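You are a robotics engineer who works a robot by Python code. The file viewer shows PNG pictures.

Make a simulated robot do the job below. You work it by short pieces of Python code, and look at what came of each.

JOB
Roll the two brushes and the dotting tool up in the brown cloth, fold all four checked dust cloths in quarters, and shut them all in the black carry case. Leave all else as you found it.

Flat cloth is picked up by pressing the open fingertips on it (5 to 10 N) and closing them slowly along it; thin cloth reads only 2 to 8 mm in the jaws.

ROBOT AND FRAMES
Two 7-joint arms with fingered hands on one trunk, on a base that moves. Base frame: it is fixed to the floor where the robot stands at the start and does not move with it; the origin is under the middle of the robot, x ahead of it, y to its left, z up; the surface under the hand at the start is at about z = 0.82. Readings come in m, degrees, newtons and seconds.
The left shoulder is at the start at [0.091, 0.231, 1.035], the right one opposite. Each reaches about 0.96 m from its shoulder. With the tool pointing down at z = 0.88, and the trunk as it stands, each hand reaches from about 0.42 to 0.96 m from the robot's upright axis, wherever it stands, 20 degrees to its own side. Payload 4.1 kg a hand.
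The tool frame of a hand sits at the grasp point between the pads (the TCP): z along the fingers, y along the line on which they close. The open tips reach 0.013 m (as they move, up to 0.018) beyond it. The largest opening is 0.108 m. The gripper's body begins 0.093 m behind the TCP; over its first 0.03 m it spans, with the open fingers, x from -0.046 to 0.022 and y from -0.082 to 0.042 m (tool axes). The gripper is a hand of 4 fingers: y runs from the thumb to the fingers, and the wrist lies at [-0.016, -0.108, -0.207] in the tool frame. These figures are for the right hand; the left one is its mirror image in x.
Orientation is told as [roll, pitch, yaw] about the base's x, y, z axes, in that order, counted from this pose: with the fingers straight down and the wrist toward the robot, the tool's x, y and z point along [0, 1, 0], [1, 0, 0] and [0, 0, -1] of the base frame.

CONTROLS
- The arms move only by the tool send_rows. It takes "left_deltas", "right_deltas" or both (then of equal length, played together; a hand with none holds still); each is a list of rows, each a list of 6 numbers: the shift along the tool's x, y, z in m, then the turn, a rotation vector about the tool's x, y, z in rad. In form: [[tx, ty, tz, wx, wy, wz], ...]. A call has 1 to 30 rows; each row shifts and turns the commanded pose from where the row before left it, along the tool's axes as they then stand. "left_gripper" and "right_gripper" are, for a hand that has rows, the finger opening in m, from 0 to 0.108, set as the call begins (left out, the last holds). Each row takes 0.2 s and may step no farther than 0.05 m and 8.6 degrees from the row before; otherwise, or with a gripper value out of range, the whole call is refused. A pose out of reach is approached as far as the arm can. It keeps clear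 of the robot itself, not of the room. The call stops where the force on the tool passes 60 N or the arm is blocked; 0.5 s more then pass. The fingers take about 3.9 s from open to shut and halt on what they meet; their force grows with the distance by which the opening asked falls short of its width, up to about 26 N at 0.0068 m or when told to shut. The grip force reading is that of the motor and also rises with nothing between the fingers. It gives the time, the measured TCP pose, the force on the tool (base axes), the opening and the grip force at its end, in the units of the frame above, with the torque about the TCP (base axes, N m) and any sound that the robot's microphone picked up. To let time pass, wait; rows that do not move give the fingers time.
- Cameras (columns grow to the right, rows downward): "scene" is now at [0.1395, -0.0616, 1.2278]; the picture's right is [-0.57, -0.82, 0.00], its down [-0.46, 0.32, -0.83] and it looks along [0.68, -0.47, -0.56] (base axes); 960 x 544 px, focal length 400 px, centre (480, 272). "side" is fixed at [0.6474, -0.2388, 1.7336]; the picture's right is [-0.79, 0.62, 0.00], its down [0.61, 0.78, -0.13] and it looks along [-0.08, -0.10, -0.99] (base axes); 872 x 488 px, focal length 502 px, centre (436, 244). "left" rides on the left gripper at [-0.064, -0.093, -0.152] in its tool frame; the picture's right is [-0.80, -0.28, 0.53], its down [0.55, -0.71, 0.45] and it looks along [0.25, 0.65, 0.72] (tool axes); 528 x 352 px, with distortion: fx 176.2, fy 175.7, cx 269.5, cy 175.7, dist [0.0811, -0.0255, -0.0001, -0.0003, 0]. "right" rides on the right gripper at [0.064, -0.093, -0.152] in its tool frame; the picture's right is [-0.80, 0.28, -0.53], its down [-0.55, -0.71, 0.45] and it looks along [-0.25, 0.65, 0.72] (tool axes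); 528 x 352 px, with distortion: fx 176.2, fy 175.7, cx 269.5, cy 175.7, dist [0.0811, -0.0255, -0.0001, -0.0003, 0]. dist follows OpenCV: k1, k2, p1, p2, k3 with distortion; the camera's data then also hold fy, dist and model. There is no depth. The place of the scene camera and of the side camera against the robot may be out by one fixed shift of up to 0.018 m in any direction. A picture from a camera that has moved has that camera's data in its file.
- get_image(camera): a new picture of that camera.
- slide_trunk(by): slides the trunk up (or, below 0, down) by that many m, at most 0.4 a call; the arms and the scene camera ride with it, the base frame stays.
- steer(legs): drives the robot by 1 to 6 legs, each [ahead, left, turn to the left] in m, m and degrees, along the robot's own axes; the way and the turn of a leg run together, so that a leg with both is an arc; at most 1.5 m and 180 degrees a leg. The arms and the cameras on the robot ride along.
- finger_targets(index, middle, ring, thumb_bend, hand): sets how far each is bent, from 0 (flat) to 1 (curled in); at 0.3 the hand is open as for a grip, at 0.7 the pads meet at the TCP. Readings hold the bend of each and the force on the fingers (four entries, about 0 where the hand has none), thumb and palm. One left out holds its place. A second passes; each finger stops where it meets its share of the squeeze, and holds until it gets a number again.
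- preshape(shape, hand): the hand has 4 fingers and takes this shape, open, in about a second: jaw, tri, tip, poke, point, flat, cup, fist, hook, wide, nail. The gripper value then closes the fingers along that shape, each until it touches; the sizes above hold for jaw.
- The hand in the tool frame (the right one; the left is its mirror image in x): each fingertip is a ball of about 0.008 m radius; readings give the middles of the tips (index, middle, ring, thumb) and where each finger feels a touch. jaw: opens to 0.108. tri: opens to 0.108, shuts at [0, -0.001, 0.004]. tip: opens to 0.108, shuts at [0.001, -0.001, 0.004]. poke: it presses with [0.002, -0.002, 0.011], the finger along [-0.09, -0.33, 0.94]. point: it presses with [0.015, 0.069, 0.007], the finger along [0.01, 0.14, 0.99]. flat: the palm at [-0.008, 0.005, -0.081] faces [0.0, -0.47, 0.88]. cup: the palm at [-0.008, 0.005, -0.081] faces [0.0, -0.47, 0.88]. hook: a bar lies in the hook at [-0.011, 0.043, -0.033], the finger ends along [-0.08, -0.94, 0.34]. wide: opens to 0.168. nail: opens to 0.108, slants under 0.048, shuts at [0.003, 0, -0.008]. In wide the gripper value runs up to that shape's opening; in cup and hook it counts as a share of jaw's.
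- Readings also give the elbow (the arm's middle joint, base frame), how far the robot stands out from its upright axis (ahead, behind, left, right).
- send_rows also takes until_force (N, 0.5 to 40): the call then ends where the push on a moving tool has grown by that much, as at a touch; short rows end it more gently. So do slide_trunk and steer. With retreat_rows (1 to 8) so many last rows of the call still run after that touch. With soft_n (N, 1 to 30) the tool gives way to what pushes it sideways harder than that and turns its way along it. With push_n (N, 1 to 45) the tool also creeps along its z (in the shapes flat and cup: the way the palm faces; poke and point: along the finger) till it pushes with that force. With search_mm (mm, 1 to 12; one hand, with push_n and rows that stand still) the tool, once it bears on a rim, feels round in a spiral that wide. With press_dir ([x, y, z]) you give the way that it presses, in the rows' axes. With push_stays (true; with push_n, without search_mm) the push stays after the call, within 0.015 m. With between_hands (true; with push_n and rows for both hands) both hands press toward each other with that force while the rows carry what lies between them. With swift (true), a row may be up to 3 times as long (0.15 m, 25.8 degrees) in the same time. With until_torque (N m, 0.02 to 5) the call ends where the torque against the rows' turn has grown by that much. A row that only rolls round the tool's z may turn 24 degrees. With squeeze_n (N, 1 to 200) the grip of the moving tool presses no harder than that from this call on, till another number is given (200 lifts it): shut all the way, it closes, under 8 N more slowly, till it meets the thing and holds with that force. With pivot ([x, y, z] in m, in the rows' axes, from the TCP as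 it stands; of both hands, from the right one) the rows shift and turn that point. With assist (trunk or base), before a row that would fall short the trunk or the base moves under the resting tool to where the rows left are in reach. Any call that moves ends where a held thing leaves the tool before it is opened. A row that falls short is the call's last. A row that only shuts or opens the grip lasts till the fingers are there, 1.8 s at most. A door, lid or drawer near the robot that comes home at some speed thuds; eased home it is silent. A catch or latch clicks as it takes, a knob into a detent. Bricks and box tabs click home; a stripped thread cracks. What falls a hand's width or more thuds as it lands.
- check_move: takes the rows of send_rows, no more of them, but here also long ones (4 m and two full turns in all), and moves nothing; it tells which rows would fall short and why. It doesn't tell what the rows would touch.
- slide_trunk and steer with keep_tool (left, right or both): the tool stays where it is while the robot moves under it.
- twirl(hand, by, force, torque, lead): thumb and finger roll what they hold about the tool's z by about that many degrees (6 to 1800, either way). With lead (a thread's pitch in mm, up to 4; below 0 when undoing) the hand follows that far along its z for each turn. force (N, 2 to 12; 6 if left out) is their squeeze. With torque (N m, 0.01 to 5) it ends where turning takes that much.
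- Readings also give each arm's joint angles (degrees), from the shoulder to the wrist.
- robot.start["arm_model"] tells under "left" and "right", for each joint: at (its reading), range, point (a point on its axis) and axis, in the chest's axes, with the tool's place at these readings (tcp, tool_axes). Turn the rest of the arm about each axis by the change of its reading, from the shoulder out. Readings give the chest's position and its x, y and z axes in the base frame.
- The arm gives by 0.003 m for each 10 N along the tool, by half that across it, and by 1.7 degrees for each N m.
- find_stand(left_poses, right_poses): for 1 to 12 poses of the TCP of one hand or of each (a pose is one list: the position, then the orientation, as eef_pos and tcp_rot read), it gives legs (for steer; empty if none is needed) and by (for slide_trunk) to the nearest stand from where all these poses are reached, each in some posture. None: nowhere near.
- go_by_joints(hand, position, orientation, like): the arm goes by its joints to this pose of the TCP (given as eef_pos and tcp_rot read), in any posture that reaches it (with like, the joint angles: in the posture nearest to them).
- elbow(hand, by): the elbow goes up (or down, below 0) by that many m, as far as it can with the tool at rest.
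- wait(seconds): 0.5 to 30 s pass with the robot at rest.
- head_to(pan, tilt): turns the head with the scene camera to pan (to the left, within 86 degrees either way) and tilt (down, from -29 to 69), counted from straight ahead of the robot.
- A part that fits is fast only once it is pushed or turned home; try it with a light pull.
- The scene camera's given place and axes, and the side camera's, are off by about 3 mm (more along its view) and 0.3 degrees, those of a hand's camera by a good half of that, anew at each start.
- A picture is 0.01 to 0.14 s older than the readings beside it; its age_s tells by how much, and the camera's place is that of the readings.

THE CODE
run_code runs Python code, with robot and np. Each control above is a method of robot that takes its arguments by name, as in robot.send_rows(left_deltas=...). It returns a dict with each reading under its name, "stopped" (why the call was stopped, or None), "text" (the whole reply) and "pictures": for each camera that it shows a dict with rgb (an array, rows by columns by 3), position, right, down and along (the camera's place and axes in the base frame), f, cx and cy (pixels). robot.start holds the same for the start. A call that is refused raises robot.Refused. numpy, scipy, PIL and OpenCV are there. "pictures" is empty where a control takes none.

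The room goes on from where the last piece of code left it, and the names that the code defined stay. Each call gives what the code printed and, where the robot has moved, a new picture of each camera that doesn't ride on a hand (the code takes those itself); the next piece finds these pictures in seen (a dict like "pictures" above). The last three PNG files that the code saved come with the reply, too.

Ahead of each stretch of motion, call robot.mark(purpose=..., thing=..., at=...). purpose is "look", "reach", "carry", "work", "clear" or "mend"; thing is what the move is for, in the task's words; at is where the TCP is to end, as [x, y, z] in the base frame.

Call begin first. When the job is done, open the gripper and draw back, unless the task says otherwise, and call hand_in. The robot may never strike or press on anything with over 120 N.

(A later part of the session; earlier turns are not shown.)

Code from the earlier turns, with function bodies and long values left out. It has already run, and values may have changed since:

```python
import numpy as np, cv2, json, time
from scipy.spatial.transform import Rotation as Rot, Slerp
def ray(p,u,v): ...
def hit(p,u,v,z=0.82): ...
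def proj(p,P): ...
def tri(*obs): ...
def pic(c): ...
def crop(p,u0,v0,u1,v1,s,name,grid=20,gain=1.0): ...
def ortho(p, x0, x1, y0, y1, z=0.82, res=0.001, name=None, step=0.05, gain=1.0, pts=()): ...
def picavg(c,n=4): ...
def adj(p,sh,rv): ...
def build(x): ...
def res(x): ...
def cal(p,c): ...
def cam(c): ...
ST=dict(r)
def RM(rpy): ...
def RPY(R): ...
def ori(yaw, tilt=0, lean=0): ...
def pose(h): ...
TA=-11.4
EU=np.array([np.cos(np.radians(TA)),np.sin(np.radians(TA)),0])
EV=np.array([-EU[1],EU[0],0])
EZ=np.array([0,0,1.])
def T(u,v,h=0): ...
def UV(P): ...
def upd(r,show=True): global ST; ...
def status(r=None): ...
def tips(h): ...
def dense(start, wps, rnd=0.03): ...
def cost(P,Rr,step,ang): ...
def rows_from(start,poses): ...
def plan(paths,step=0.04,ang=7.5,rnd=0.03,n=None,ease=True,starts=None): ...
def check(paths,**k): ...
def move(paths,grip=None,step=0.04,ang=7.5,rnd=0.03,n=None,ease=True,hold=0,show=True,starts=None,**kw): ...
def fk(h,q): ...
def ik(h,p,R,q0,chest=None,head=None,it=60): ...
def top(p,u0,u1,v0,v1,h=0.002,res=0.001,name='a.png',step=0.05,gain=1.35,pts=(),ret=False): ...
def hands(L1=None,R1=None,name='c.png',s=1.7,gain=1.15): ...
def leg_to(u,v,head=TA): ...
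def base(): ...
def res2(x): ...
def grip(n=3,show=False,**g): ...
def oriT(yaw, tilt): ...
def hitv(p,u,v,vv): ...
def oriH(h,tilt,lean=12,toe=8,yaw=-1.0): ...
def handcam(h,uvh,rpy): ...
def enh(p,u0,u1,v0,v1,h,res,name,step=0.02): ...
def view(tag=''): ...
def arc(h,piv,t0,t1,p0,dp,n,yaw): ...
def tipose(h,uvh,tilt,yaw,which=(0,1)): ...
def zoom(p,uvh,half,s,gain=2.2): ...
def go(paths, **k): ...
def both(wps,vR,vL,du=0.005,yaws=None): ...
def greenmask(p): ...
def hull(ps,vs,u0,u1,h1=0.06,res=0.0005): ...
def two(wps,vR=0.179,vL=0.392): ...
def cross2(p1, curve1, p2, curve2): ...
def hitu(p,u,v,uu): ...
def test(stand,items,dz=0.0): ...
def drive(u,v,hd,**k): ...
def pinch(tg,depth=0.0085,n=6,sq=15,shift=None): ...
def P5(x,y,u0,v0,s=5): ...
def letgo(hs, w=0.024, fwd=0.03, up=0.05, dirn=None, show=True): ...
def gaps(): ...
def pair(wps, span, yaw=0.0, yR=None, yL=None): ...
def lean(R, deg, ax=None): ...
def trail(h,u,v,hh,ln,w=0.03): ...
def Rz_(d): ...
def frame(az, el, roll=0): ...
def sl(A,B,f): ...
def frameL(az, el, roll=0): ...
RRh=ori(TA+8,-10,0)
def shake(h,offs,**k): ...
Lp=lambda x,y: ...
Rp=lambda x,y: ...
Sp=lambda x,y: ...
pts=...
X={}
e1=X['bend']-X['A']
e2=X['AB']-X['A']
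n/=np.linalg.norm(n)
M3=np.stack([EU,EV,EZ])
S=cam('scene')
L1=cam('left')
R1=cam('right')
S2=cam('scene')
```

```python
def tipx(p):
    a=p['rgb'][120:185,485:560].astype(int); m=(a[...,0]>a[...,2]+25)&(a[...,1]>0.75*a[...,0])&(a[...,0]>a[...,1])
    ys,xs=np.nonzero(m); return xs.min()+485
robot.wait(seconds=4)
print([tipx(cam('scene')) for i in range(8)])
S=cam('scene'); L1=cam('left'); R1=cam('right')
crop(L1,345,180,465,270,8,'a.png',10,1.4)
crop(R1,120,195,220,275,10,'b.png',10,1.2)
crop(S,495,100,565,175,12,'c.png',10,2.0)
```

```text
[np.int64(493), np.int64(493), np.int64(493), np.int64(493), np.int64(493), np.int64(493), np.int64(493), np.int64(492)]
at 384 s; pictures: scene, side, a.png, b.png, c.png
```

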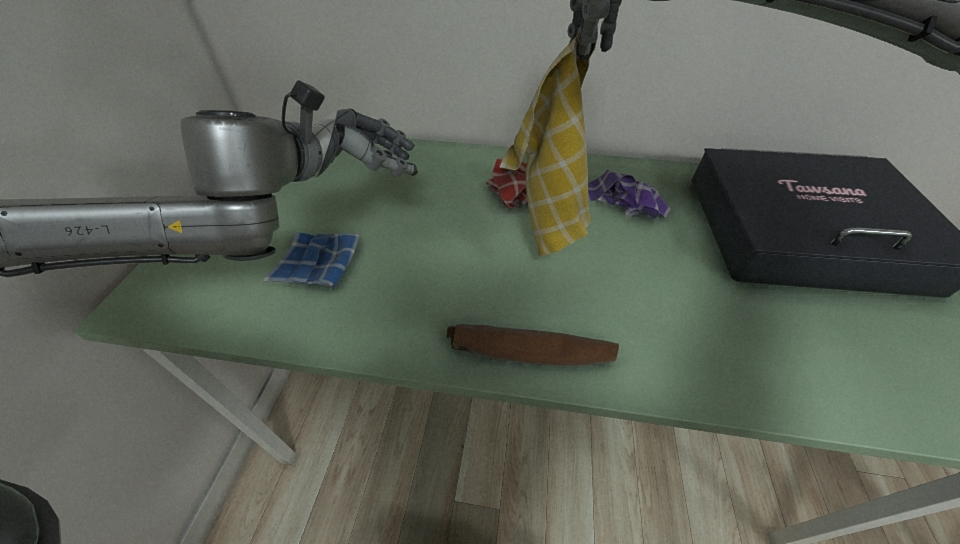

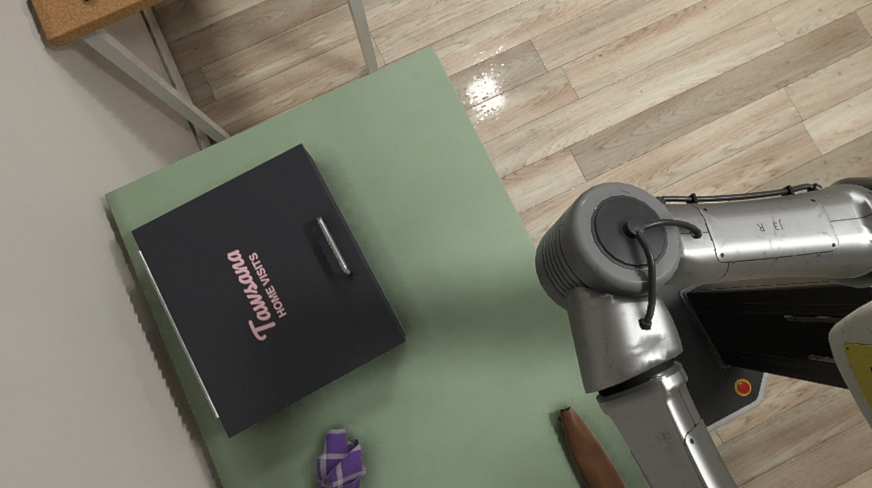

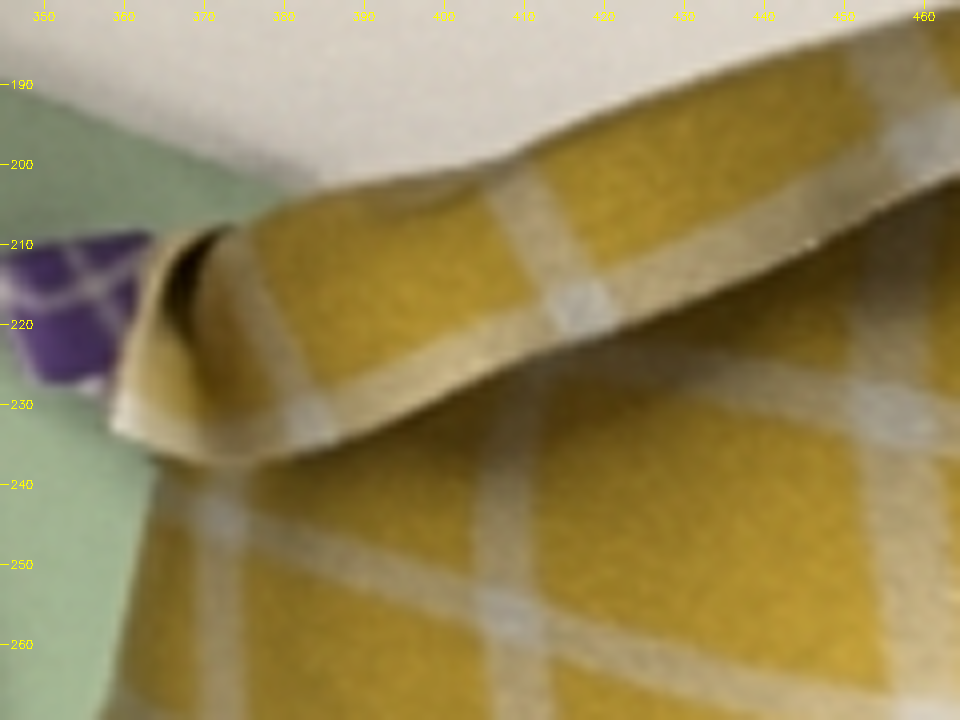

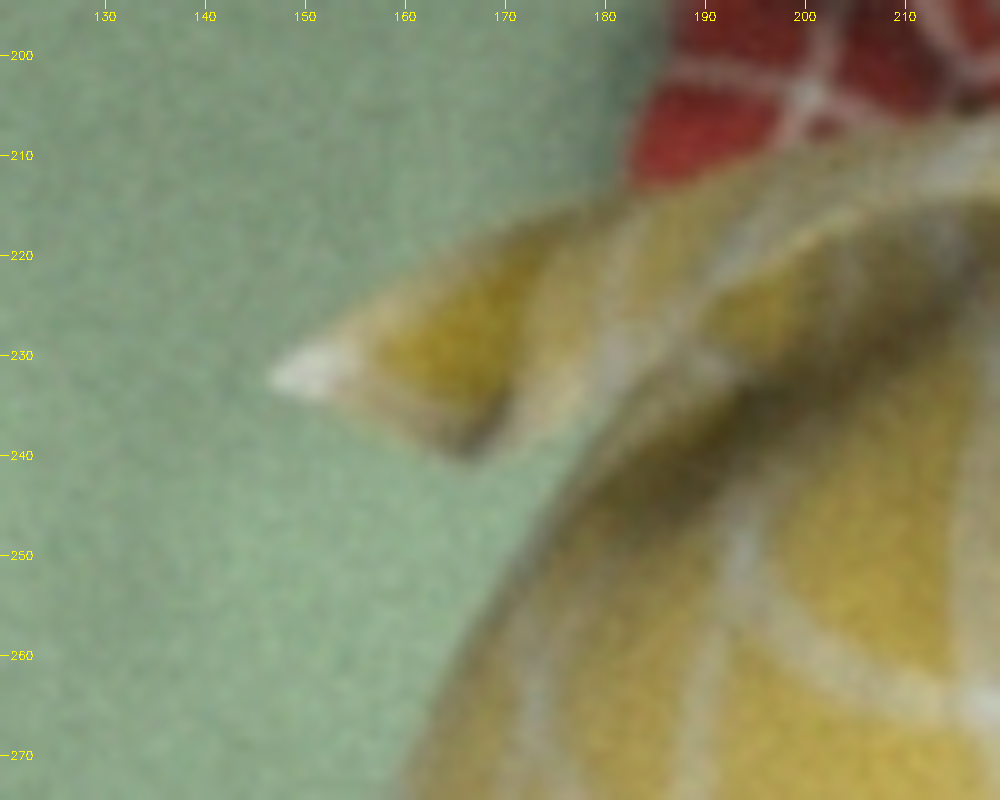

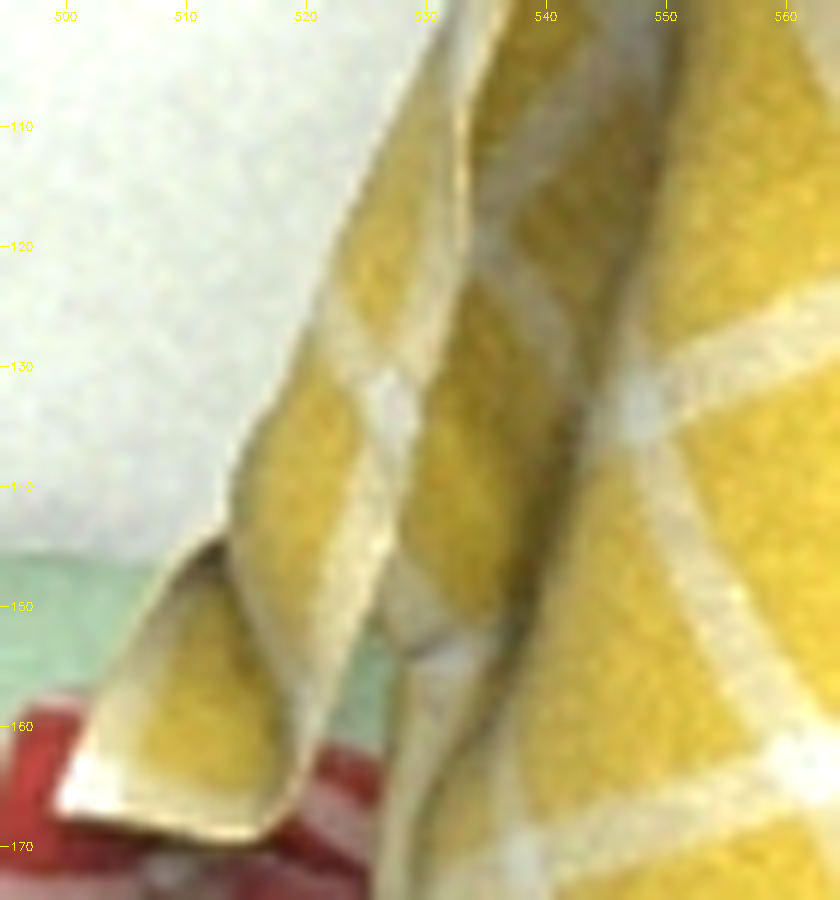

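```python
Lp=lambda x,y:(L1,*P5(x,y,345,180,8)); Rp=lambda x,y:(R1,*P5(x,y,120,195,10)); Sp=lambda x,y:(S,*P5(x,y,495,100,12))
pts={'A':(Lp(108,432),Rp(265,378),Sp(52,812)),
'bend':(Lp(225,465),Rp(470,465),Sp(255,842)),
'r1c0':(Lp(312,422),Rp(515,420),Sp(305,715)),
'r2c0':(Lp(582,312),Rp(610,365),Sp(390,410)),
'r3c0':(Lp(925,148),Rp(735,270),Sp(465,40)),
'AB':(Lp(195,232),Rp(490,230),Sp(205,545)),
}
X={}
for k,p in pts.items():
    X[k],e=tri(*p); print(k,UV(X[k]).round(4),np.round(np.array(e)*1000,1))
e1=X['bend']-X['A']; e2=X['AB']-X['A']; n=np.cross(e1,e2); n/=np.linalg.norm(n)
print((M3@e1).round(4),(M3@e2).round(4),(M3@n).round(2),np.degrees(np.arccos(e1@e2/np.linalg.norm(e1)/np.linalg.norm(e2))))
```

```text
A [0.734  0.3652 0.2131] [1.  1.1 1.2]
bend [0.7402 0.3373 0.2081] [1.7 2.2 3.3]
r1c0 [0.7409 0.3341 0.2261] [1.7 2.1 1.5]
r2c0 [0.7354 0.3277 0.2705] [0.7 0.9 0.6]
r3c0 [0.7321 0.3233 0.3156] [0.6 0.6 1. ]
AB [0.7614 0.3536 0.2359] [3.5 3.3 3.7]
[ 0.0062 -0.0279 -0.005 ] [ 0.0274 -0.0115  0.0228] [-0.68 -0.27  0.68] 69.70073801411615
at 384 s; pictures: none, as the robot has not moved
```

```python
RA=ori(TA-32,-68,0)
print((M3@RA).round(2))
e1n=e1/np.linalg.norm(e1); e2n=e2-e1n*(e2@e1n); e2n/=np.linalg.norm(e2n)
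PA=X['A']+0.017*e1n+0.019*e2n; print(UV(PA).round(4))
test(base(),[('left',tuple(UV(PA).round(3)),RA)])
pth={'left':[(PA-RA[:,2]*0.055+EV*0.01,RA)]}
c=check({'left':pth['left']+[(PA,RA)]})
if 'every row' in c['text']:
    robot.mark(purpose='reach',thing='yellow checked dust cloth',at=PA.tolist())
    go(pth,step=0.025,ang=6,grip={'left':0.05})
    print(UV(ST['left_elbow']).round(3)); print(tips('left').round(3))
    S=cam('scene'); L1,R1=hands()
    crop(S,420,80,620,260,5,'b.png',20,1.6)
```

```text
[[ 0.53  0.32  0.79]
 [ 0.85 -0.2  -0.49]
 [ 0.    0.93 -0.37]]
[0.7509 0.3493 0.2237]
   l (np.float64(0.751), np.float64(0.349), np.float64(0.224)) [27, 31, -37, 104, -53, -15, 90] err 0.000 margin 39 elbow [0.34 0.71 0.08]
14 rows: every row is in reach
left fingertips at the last pose, as now bent (base frame): [[0.808, 0.179, 1.066], [0.821, 0.193, 1.065], [0.831, 0.209, 1.067], [0.802, 0.2, 1.021]]
t 387.7 stopped: None
  l uvh [0.7052 0.3837 0.2447] rpy [0.9, -67.8, -44.1] F [2.0, 1.6, 1.4] w 0.049 g 0.0 ff [0.0, 0.0, 0.0, 0.1, 0.1, 0.1]
  r uvh [0.7477 0.27   0.3862] rpy [0.0, -10.1, -3.3] F [-0.1, -0.3, -1.6] w 0.0 g 14.9 ff [0.1, 0.1, 0.0, 0.0, 0.1, 0.0]
  > left joints allow a turn about the tool's z of: [160.0, -130.0]
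[0.378 0.823 0.244]
[[0.715 0.368 0.272]
 [0.724 0.383 0.272]
 [0.731 0.4   0.275]
 [0.699 0.392 0.214]]
at 388 s; pictures: scene, side, c.png, b.png
```

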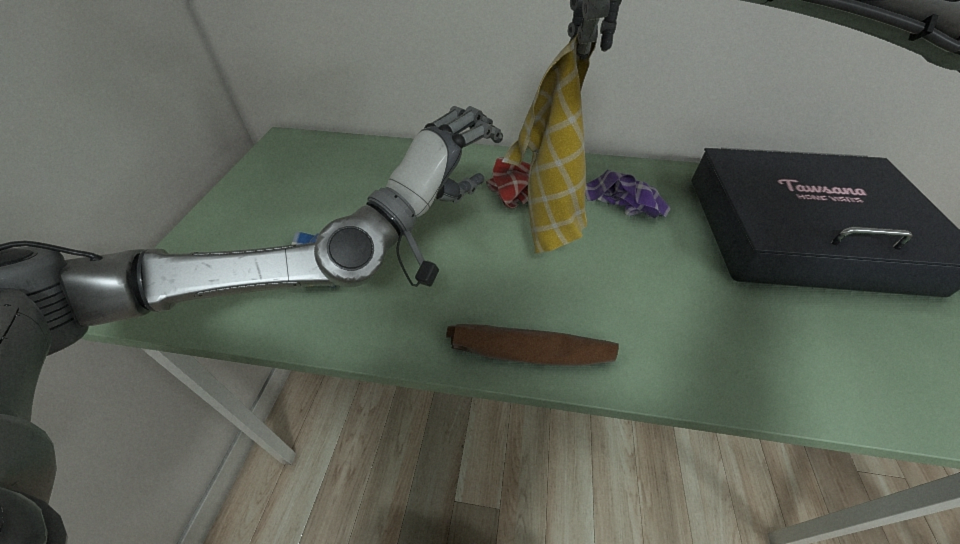

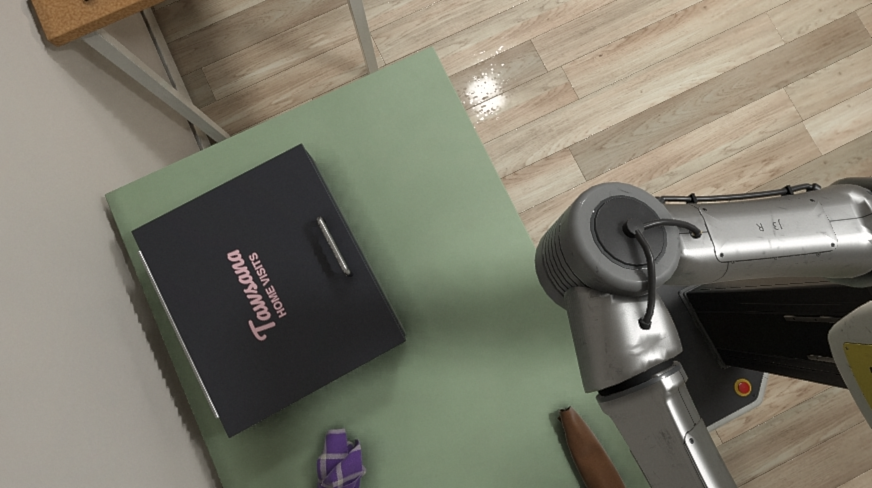

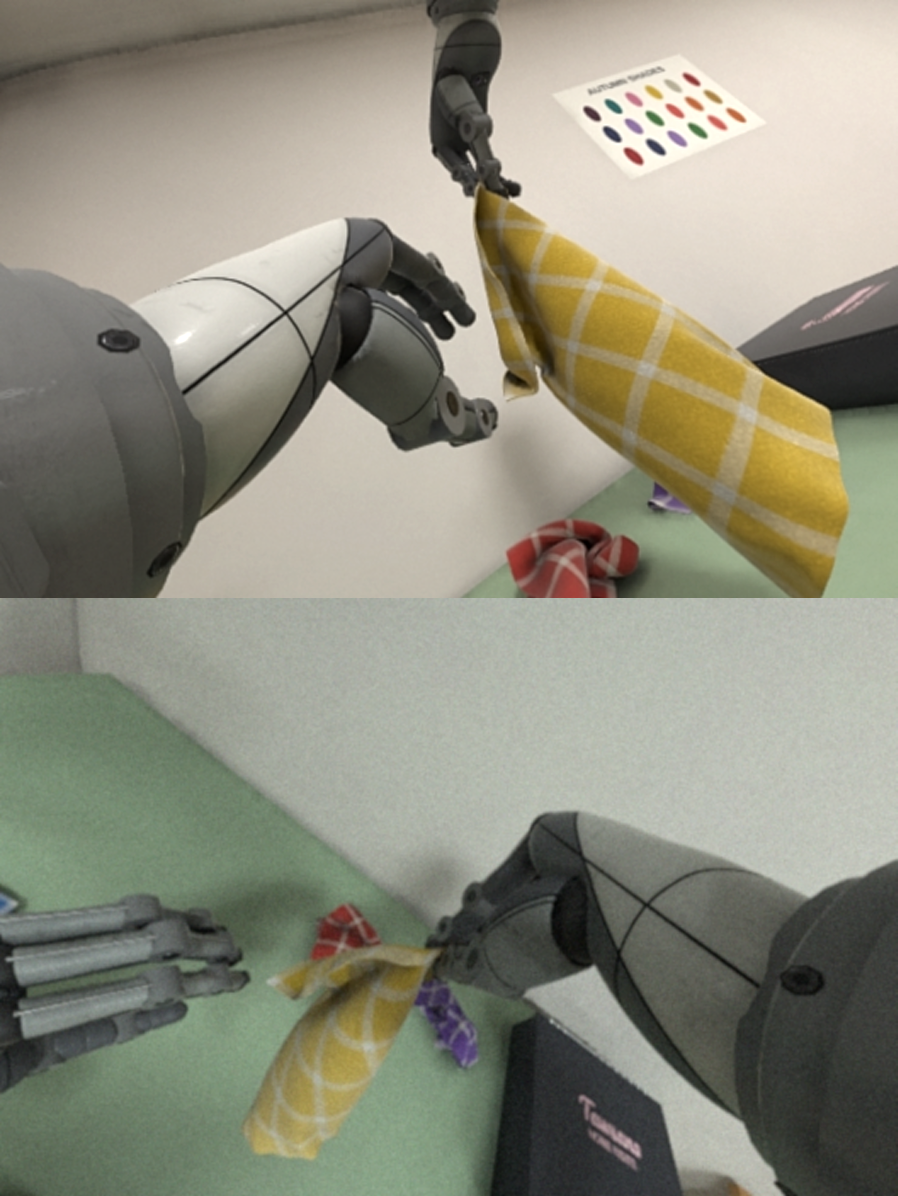

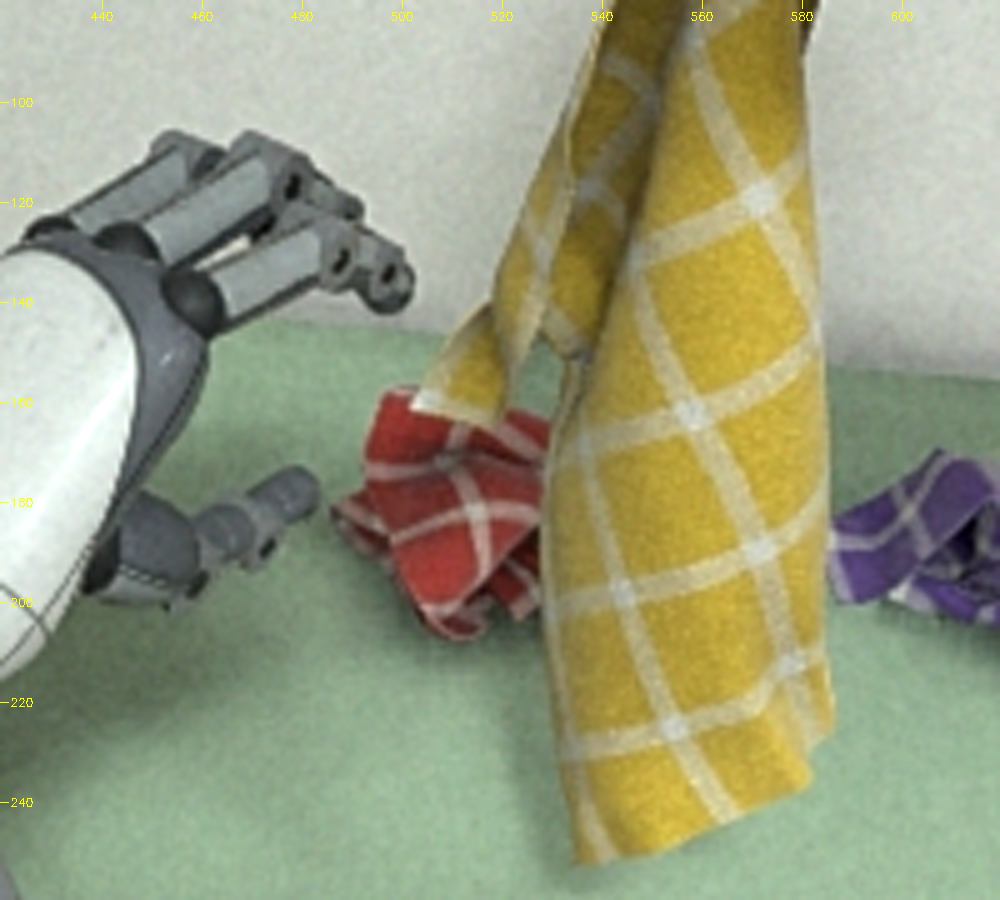

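```python
P2=PA+EV*0.004-EZ*0.005
go({'left':[(P2-RA[:,2]*0.03+EV*0.006,RA),(P2,RA)]},step=0.014,grip={'left':0.042},show=False)
R0=cam('right')
go({'left':[(PA+EV*0.001+RA[:,2]*0.002,RA)]},n=7,ease=False,grip={'left':0},squeeze_n=15)
gaps()
S=cam('scene'); L1,R1=hands()
crop(S,440,90,600,210,6,'b.png',20,1.8)
```

```text
t 395.2 stopped: None
  l uvh [0.7489 0.3473 0.2243] rpy [0.7, -67.8, -44.0] F [1.1, 1.2, -0.4] w 0.0 g 14.8 ff [0.0, 0.0, 0.0, 0.0, 0.1, 0.0]
  r uvh [0.7477 0.2697 0.3862] rpy [0.1, -10.1, -3.3] F [0.3, -0.3, -1.8] w 0.0 g 15.6 ff [0.0, 0.0, 0.0, 0.0, 0.0, 0.0]
  > left joints allow a turn about the tool's z of: [170.0, -150.0]
gaps {'left': (0.0067, 14.8), 'right': (0.0097, 15.6)}
at 395 s; pictures: scene, side, c.png, b.png
```

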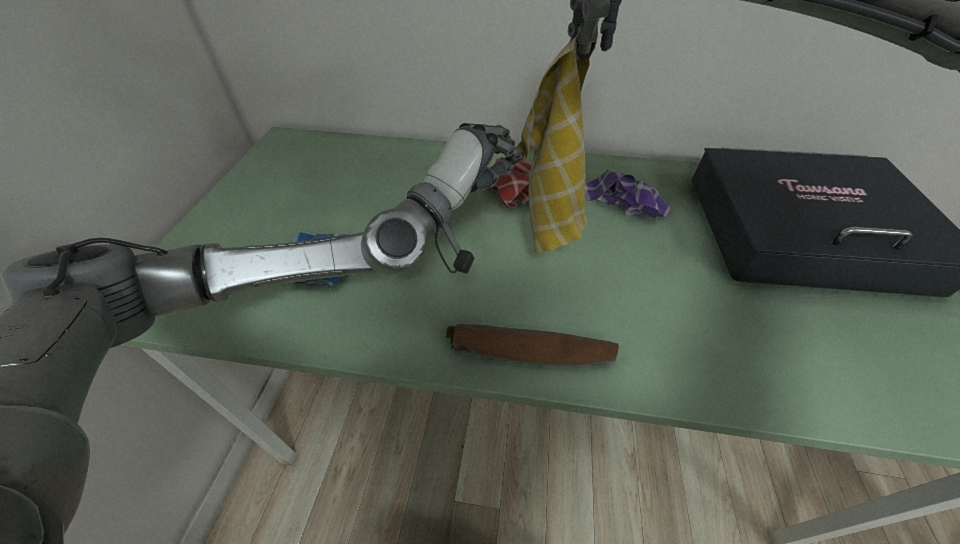

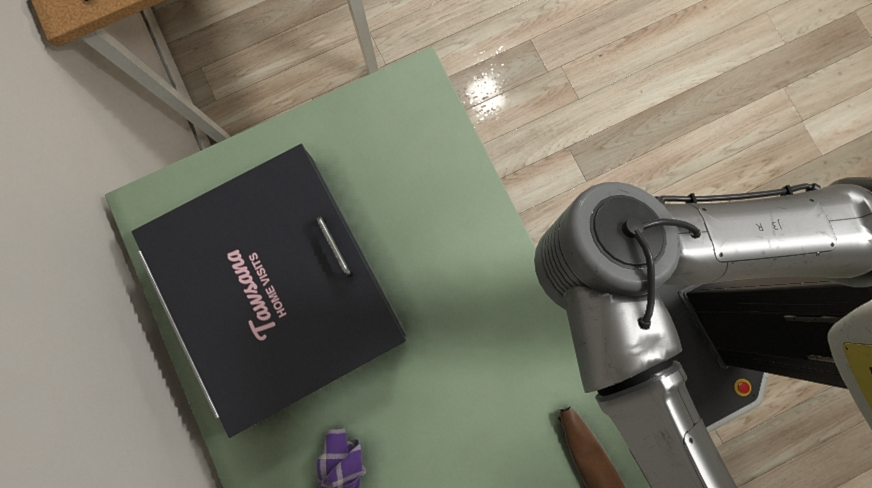

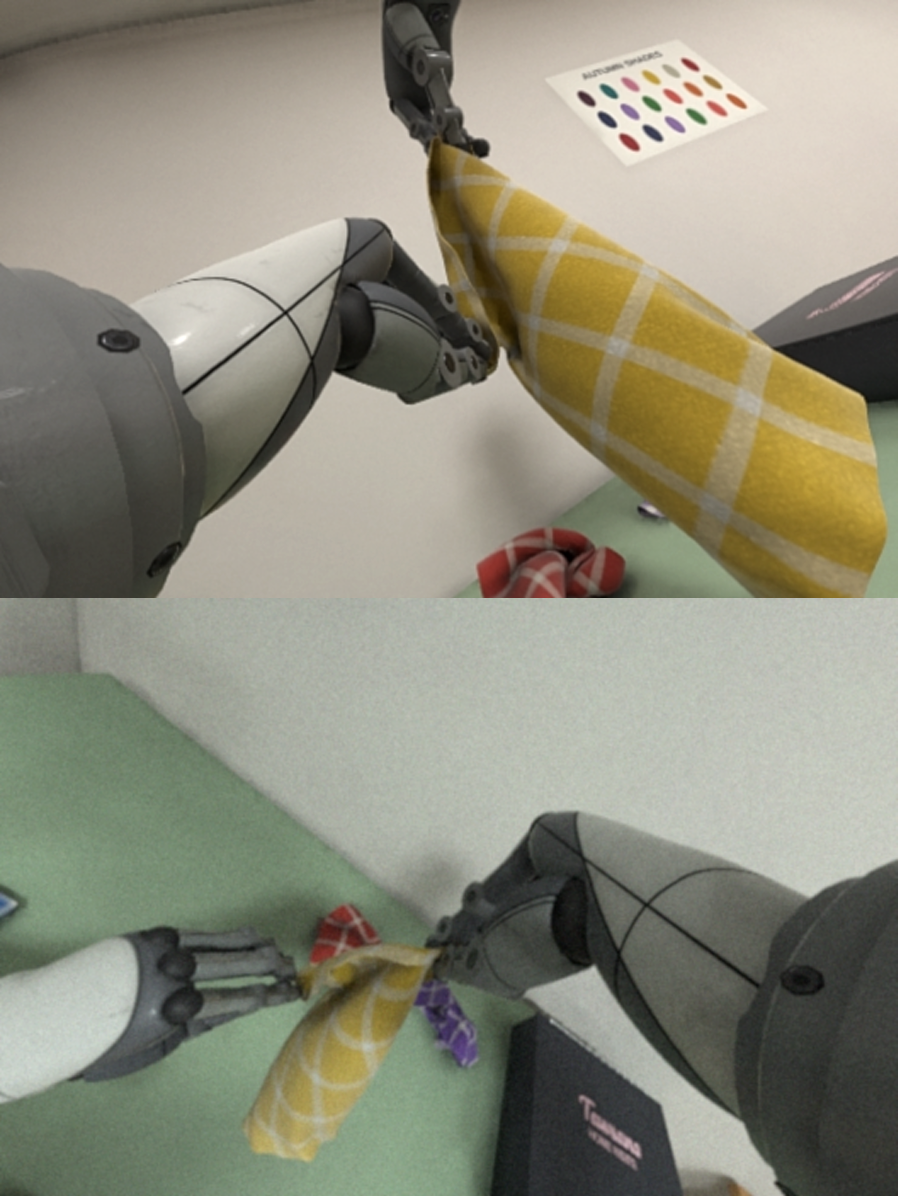

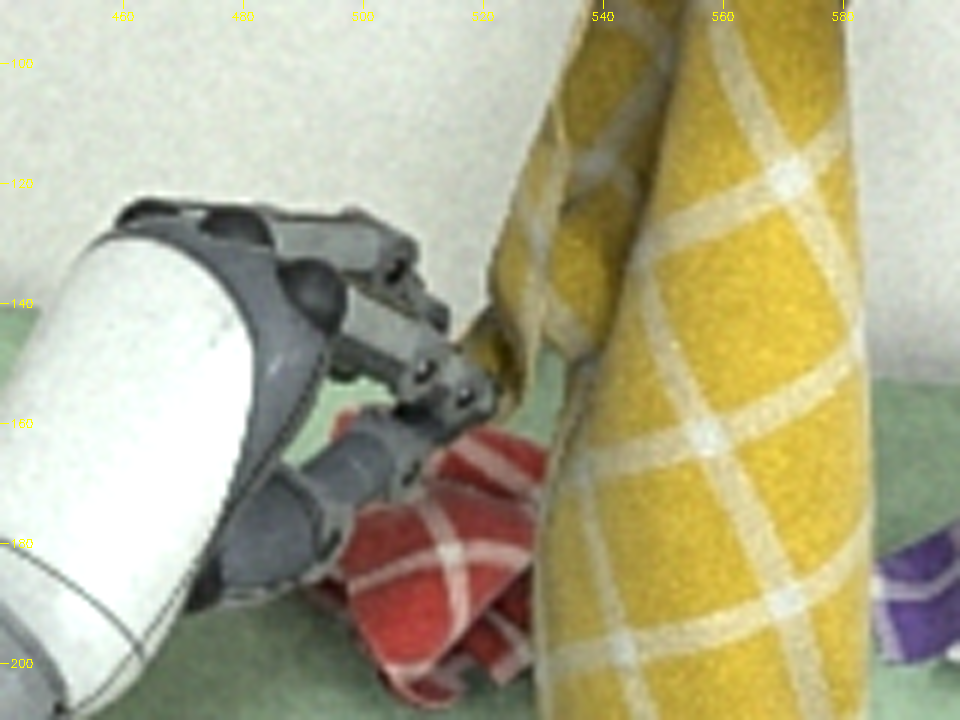

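```python
RL1=ori(TA-8,-8,-12); RR1=ori(TA+3,-8,5)
M0=np.array([0.75,0.310,0.305]); M1=np.array([0.745,0.322,0.305])
pth={'left':[],'right':[]}
for f,ph,d in ((0.33,47,0.192),(0.66,69,0.204),(1,90,0.213)):
    M=M0+(M1-M0)*f; dd=d/2*np.array([0,np.sin(np.radians(ph)),np.cos(np.radians(ph))])
    pth['left'].append((T(*(M+dd)),sl(RA,RL1,f))); pth['right'].append((T(*(M-dd)),sl(RRh,RR1,f)))
c=check(pth)
if 'every row' in c['text']:
    robot.mark(purpose='work',thing='yellow checked dust cloth',at=T(*M1).tolist())
    go(pth,step=0.016,ang=6)
    print(UV(ST['left_elbow']).round(3),UV(ST['right_elbow']).round(3)); gaps()
    S=cam('scene'); L1,R1=hands()
    crop(S,400,40,680,290,4,'b.png',20,1.6)
```

```text
11 rows: every row is in reach
left fingertips at the last pose, as now bent (base frame): [[0.814, 0.263, 1.123], [0.82, 0.28, 1.118], [0.825, 0.298, 1.119], [0.809, 0.273, 1.12]]
right fingertips at the last pose, as now bent (base frame): [[0.778, 0.074, 1.121], [0.778, 0.054, 1.118], [0.771, 0.037, 1.121], [0.768, 0.066, 1.119]]
t 399.9 stopped: None
  l uvh [0.741  0.4256 0.3069] rpy [-11.8, -8.3, -19.6] F [-1.2, 0.8, 0.5] w 0.0 g 14.9 ff [0.0, 0.1, 0.1, 0.0, 0.1, 0.0]
  r uvh [0.7446 0.2155 0.3047] rpy [5.1, -8.1, -8.4] F [-1.2, 0.6, -2.2] w 0.0 g 15.4 ff [0.1, 0.1, 0.0, 0.0, 0.0, 0.1]
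  > left joints allow a turn about the tool's z of: [40.0, -150.0]
  > right joints allow a turn about the tool's z of: [140.0, -230.0]
[0.42  0.789 0.512] [ 0.488 -0.136  0.405]
gaps {'left': (0.0062, 14.9), 'right': (0.0097, 15.4)}
at 401 s; pictures: scene, side, c.png, b.png
```

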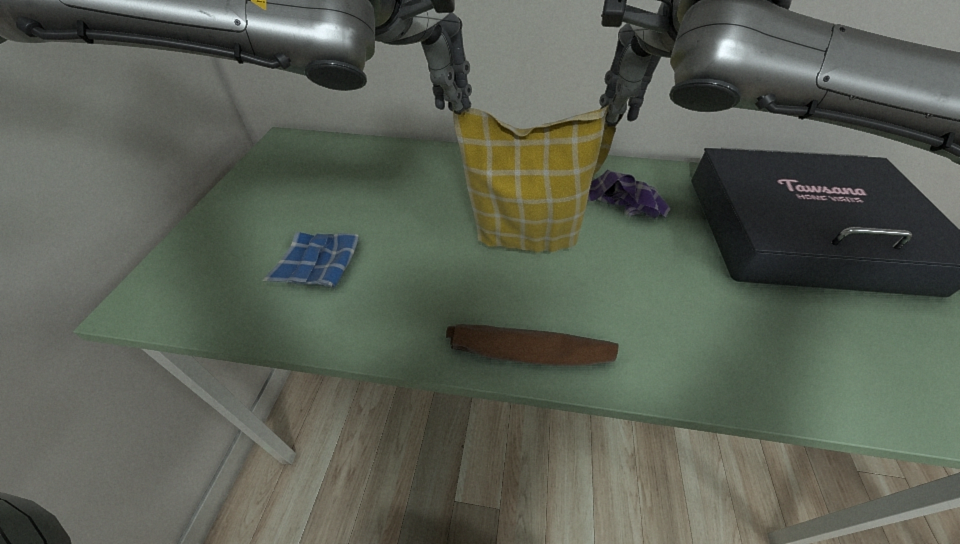

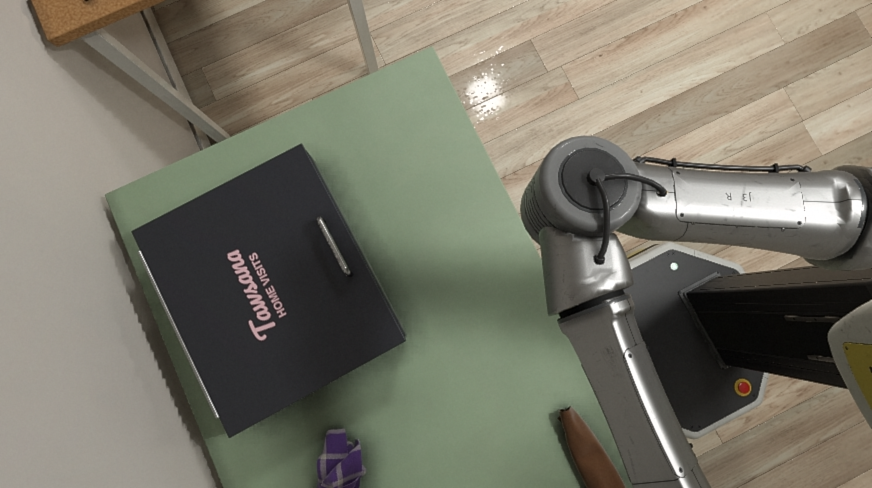

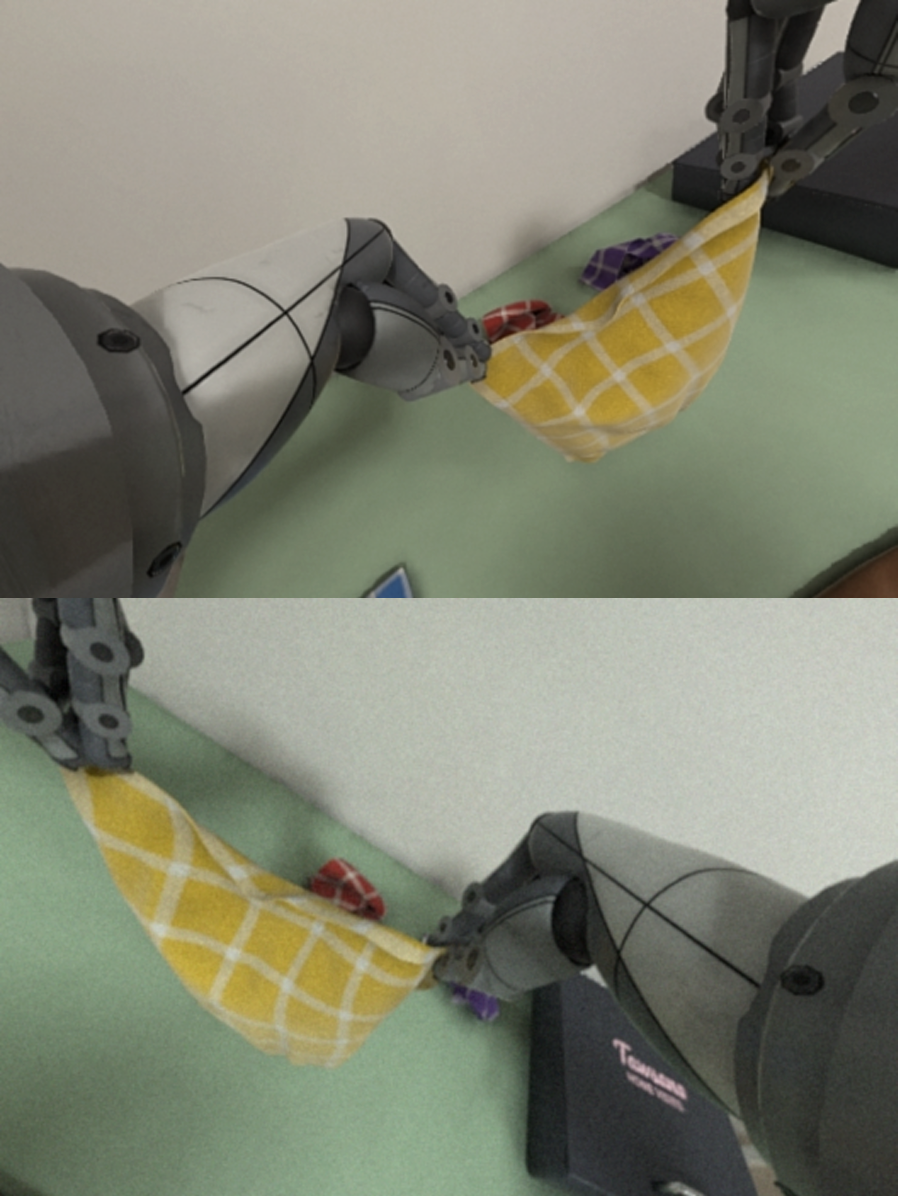

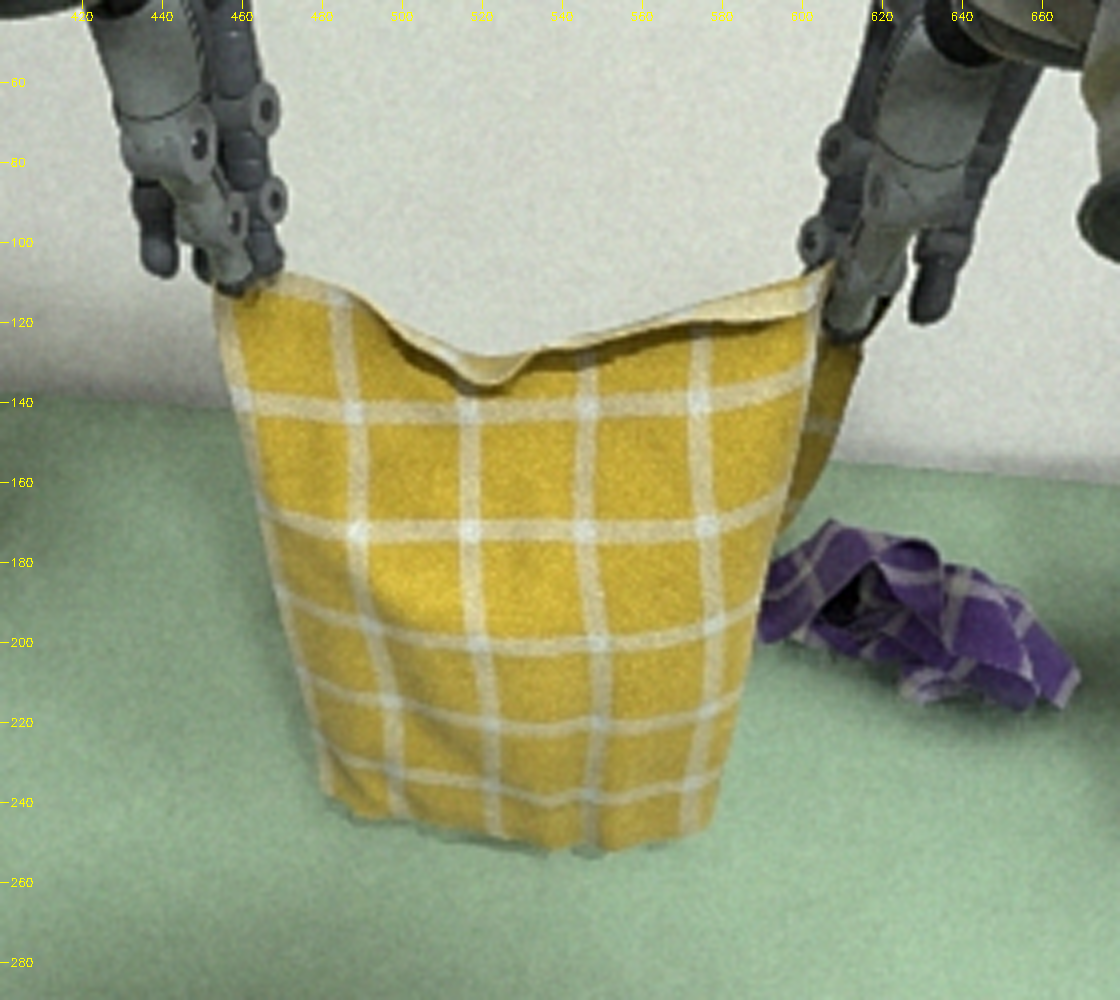

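```python
RL1=ori(TA-3,-8,-8); RR1=ori(TA-22,-8,0)
go({'left':[(T(0.745,0.434,0.305),RL1)],'right':[(T(0.745,0.211,0.305),RR1)]},step=0.01,ang=5)
gaps()
S=cam('scene'); L1,R1=hands()
crop(S,400,40,680,290,4,'b.png',20,1.6)
```

```text
t 403.5 stopped: None
  l uvh [0.7417 0.4313 0.3069] rpy [-7.6, -8.3, -14.5] F [-0.5, -0.3, 1.0] w 0.0 g 14.8 ff [0.0, 0.1, 0.0, 0.0, 0.0, 0.0]
  r uvh [0.7448 0.2111 0.3044] rpy [0.2, -8.2, -33.7] F [-2.9, 1.2, -1.6] w 0.0 g 15.5 ff [0.1, 0.1, 0.1, 0.0, 0.0, 0.0]
  > left joints allow a turn about the tool's z of: [230.0, -110.0]
  > right joints allow a turn about the tool's z of: [110.0, -250.0]
gaps {'left': (0.0062, 14.8), 'right': (0.0112, 15.5)}
at 405 s; pictures: scene, side, c.png, b.png
```

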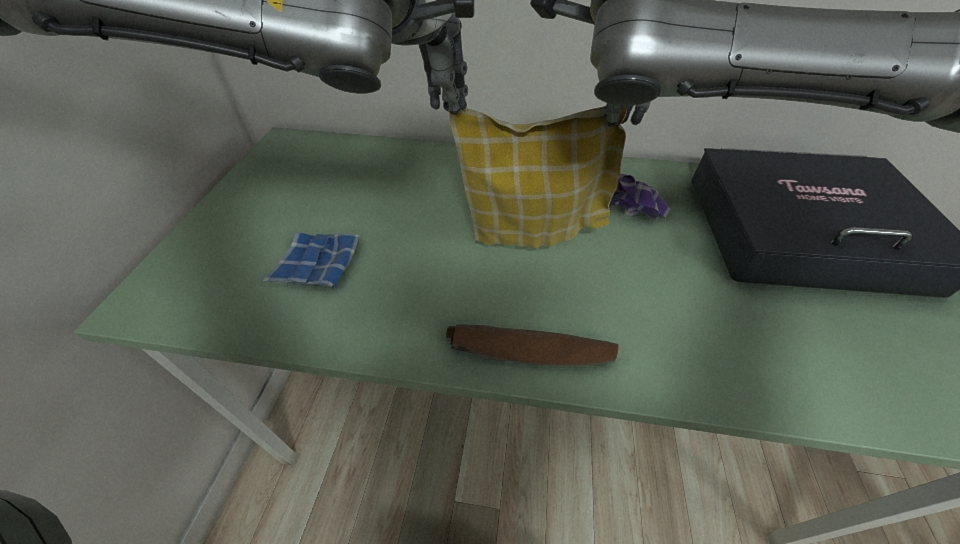

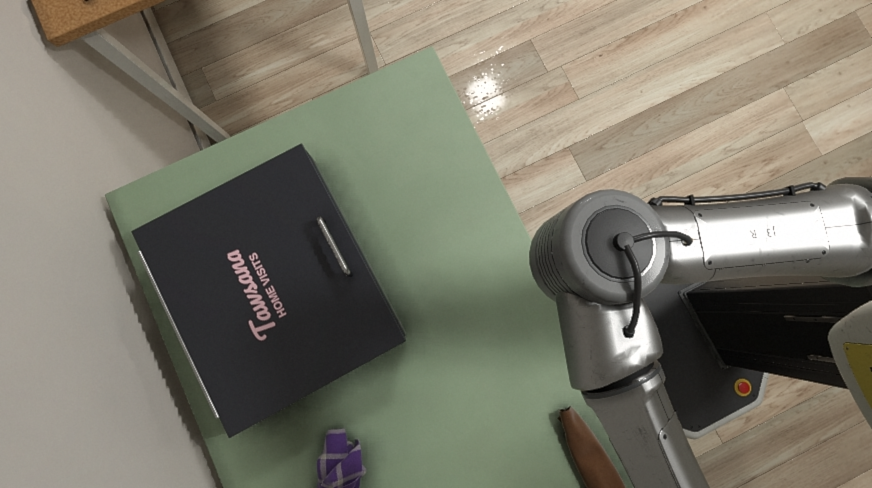

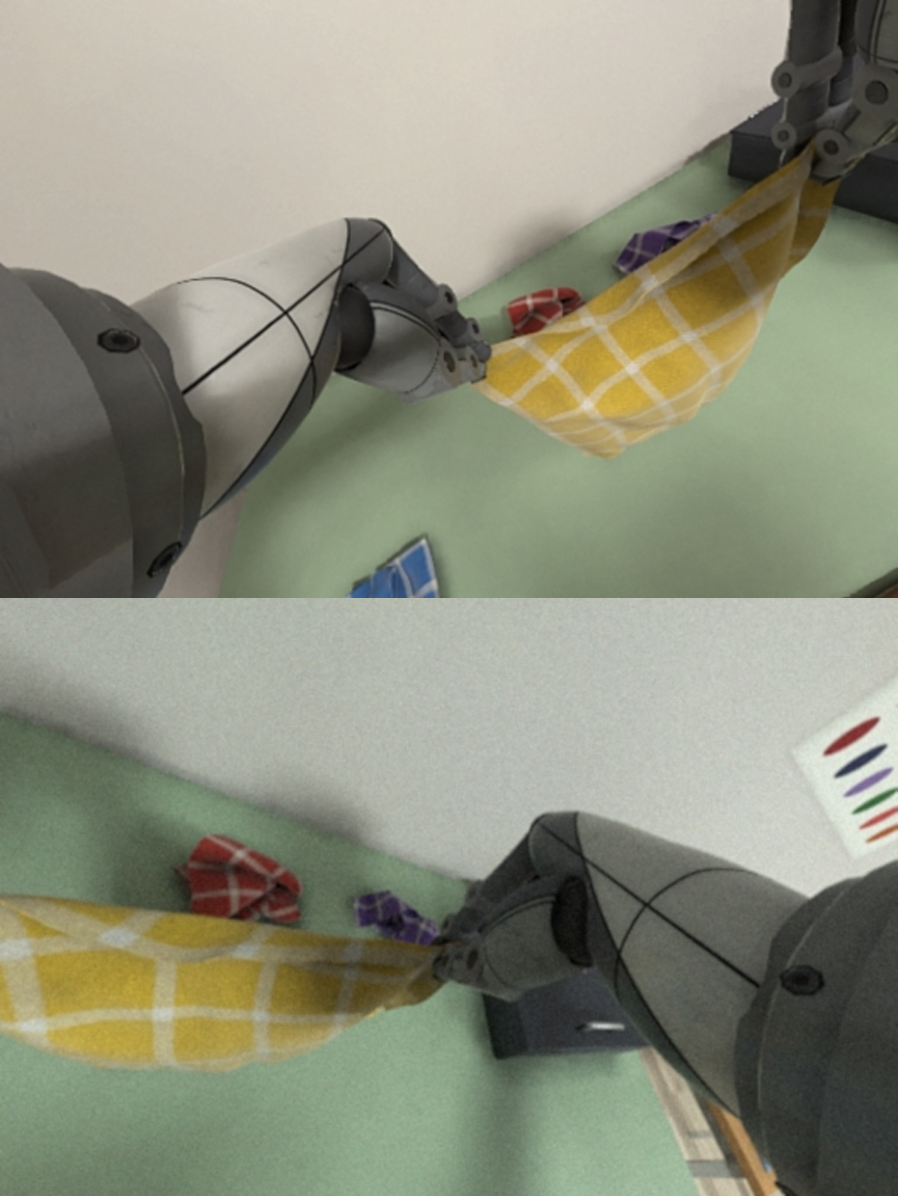

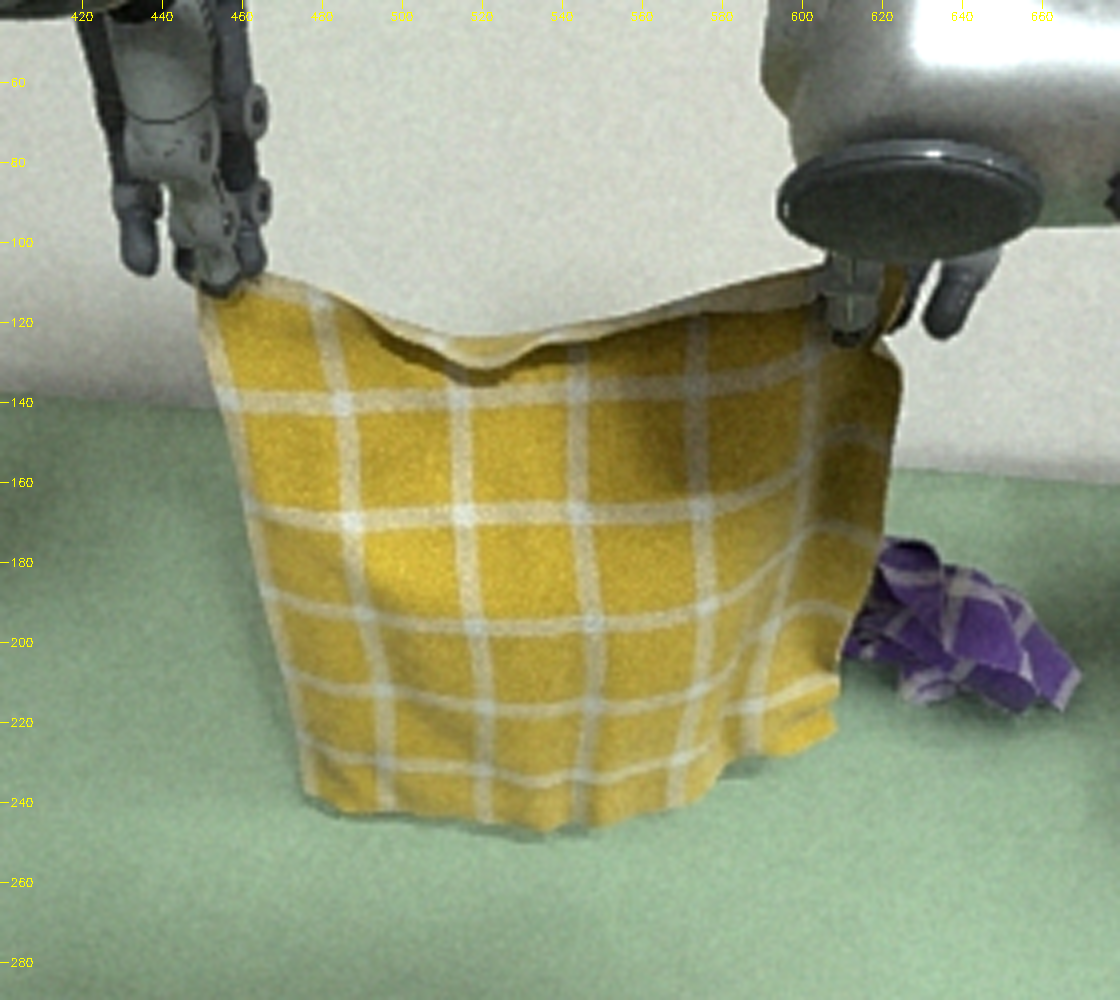

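```python
sp=0.226
def hp(u,h,t,vc=0.322,yl=-3,yr=-15,ll=-5,du=0.003):
    Q=Rot.from_rotvec(np.radians(t)*EV).as_matrix()
    return {'left':(T(u+du,vc+sp/2,h),Q@ori(TA+yl,0,ll)),'right':(T(u,vc-sp/2,h),Q@ori(TA+yr,0,0))}
def seq(L): return {k:[d[k] for d in L] for k in L[0]}
L=[hp(0.80,0.30,-8,yr=-20),hp(0.835,0.275,-8,yr=-18),hp(0.80,0.235,-8),hp(0.735,0.18,-5),hp(0.655,0.125,0,yr=-10)]
pth=seq(L)
c=check(pth)
if 'every row' in c['text']:
    robot.mark(purpose='work',thing='yellow checked dust cloth',at=T(0.785,0.322,0.022).tolist())
    go(pth,step=0.016,ang=5)
    gaps()
    S=cam('scene'); L1,R1=hands()
    crop(S,400,140,680,340,4,'b.png',20,1.6)
```

```text
10 rows: every row is in reach
left fingertips at the last pose, as now bent (base frame): [[0.731, 0.286, 0.942], [0.734, 0.305, 0.939], [0.737, 0.323, 0.943], [0.725, 0.295, 0.941]]
right fingertips at the last pose, as now bent (base frame): [[0.689, 0.081, 0.941], [0.683, 0.065, 0.94], [0.673, 0.05, 0.945], [0.677, 0.078, 0.942]]
t 410.6 stopped: None
  l uvh [0.6554 0.4324 0.1259] rpy [-4.8, -0.5, -14.4] F [0.7, -0.8, -0.6] w 0.0 g 14.7 ff [0.0, 0.0, 0.0, 0.0, 0.0, 0.0]
  r uvh [0.6549 0.2092 0.1243] rpy [0.1, 0.0, -21.5] F [-0.1, 1.1, 0.6] w 0.0 g 15.2 ff [0.1, 0.0, 0.0, 0.1, 0.0, 0.0]
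  > left joints allow a turn about the tool's z of: [60.0, -80.0]
  > right joints allow a turn about the tool's z of: [70.0, -270.0]
gaps {'left': (0.0062, 14.7), 'right': (0.0123, 15.2)}
at 411 s; pictures: scene, side, c.png, b.png
```

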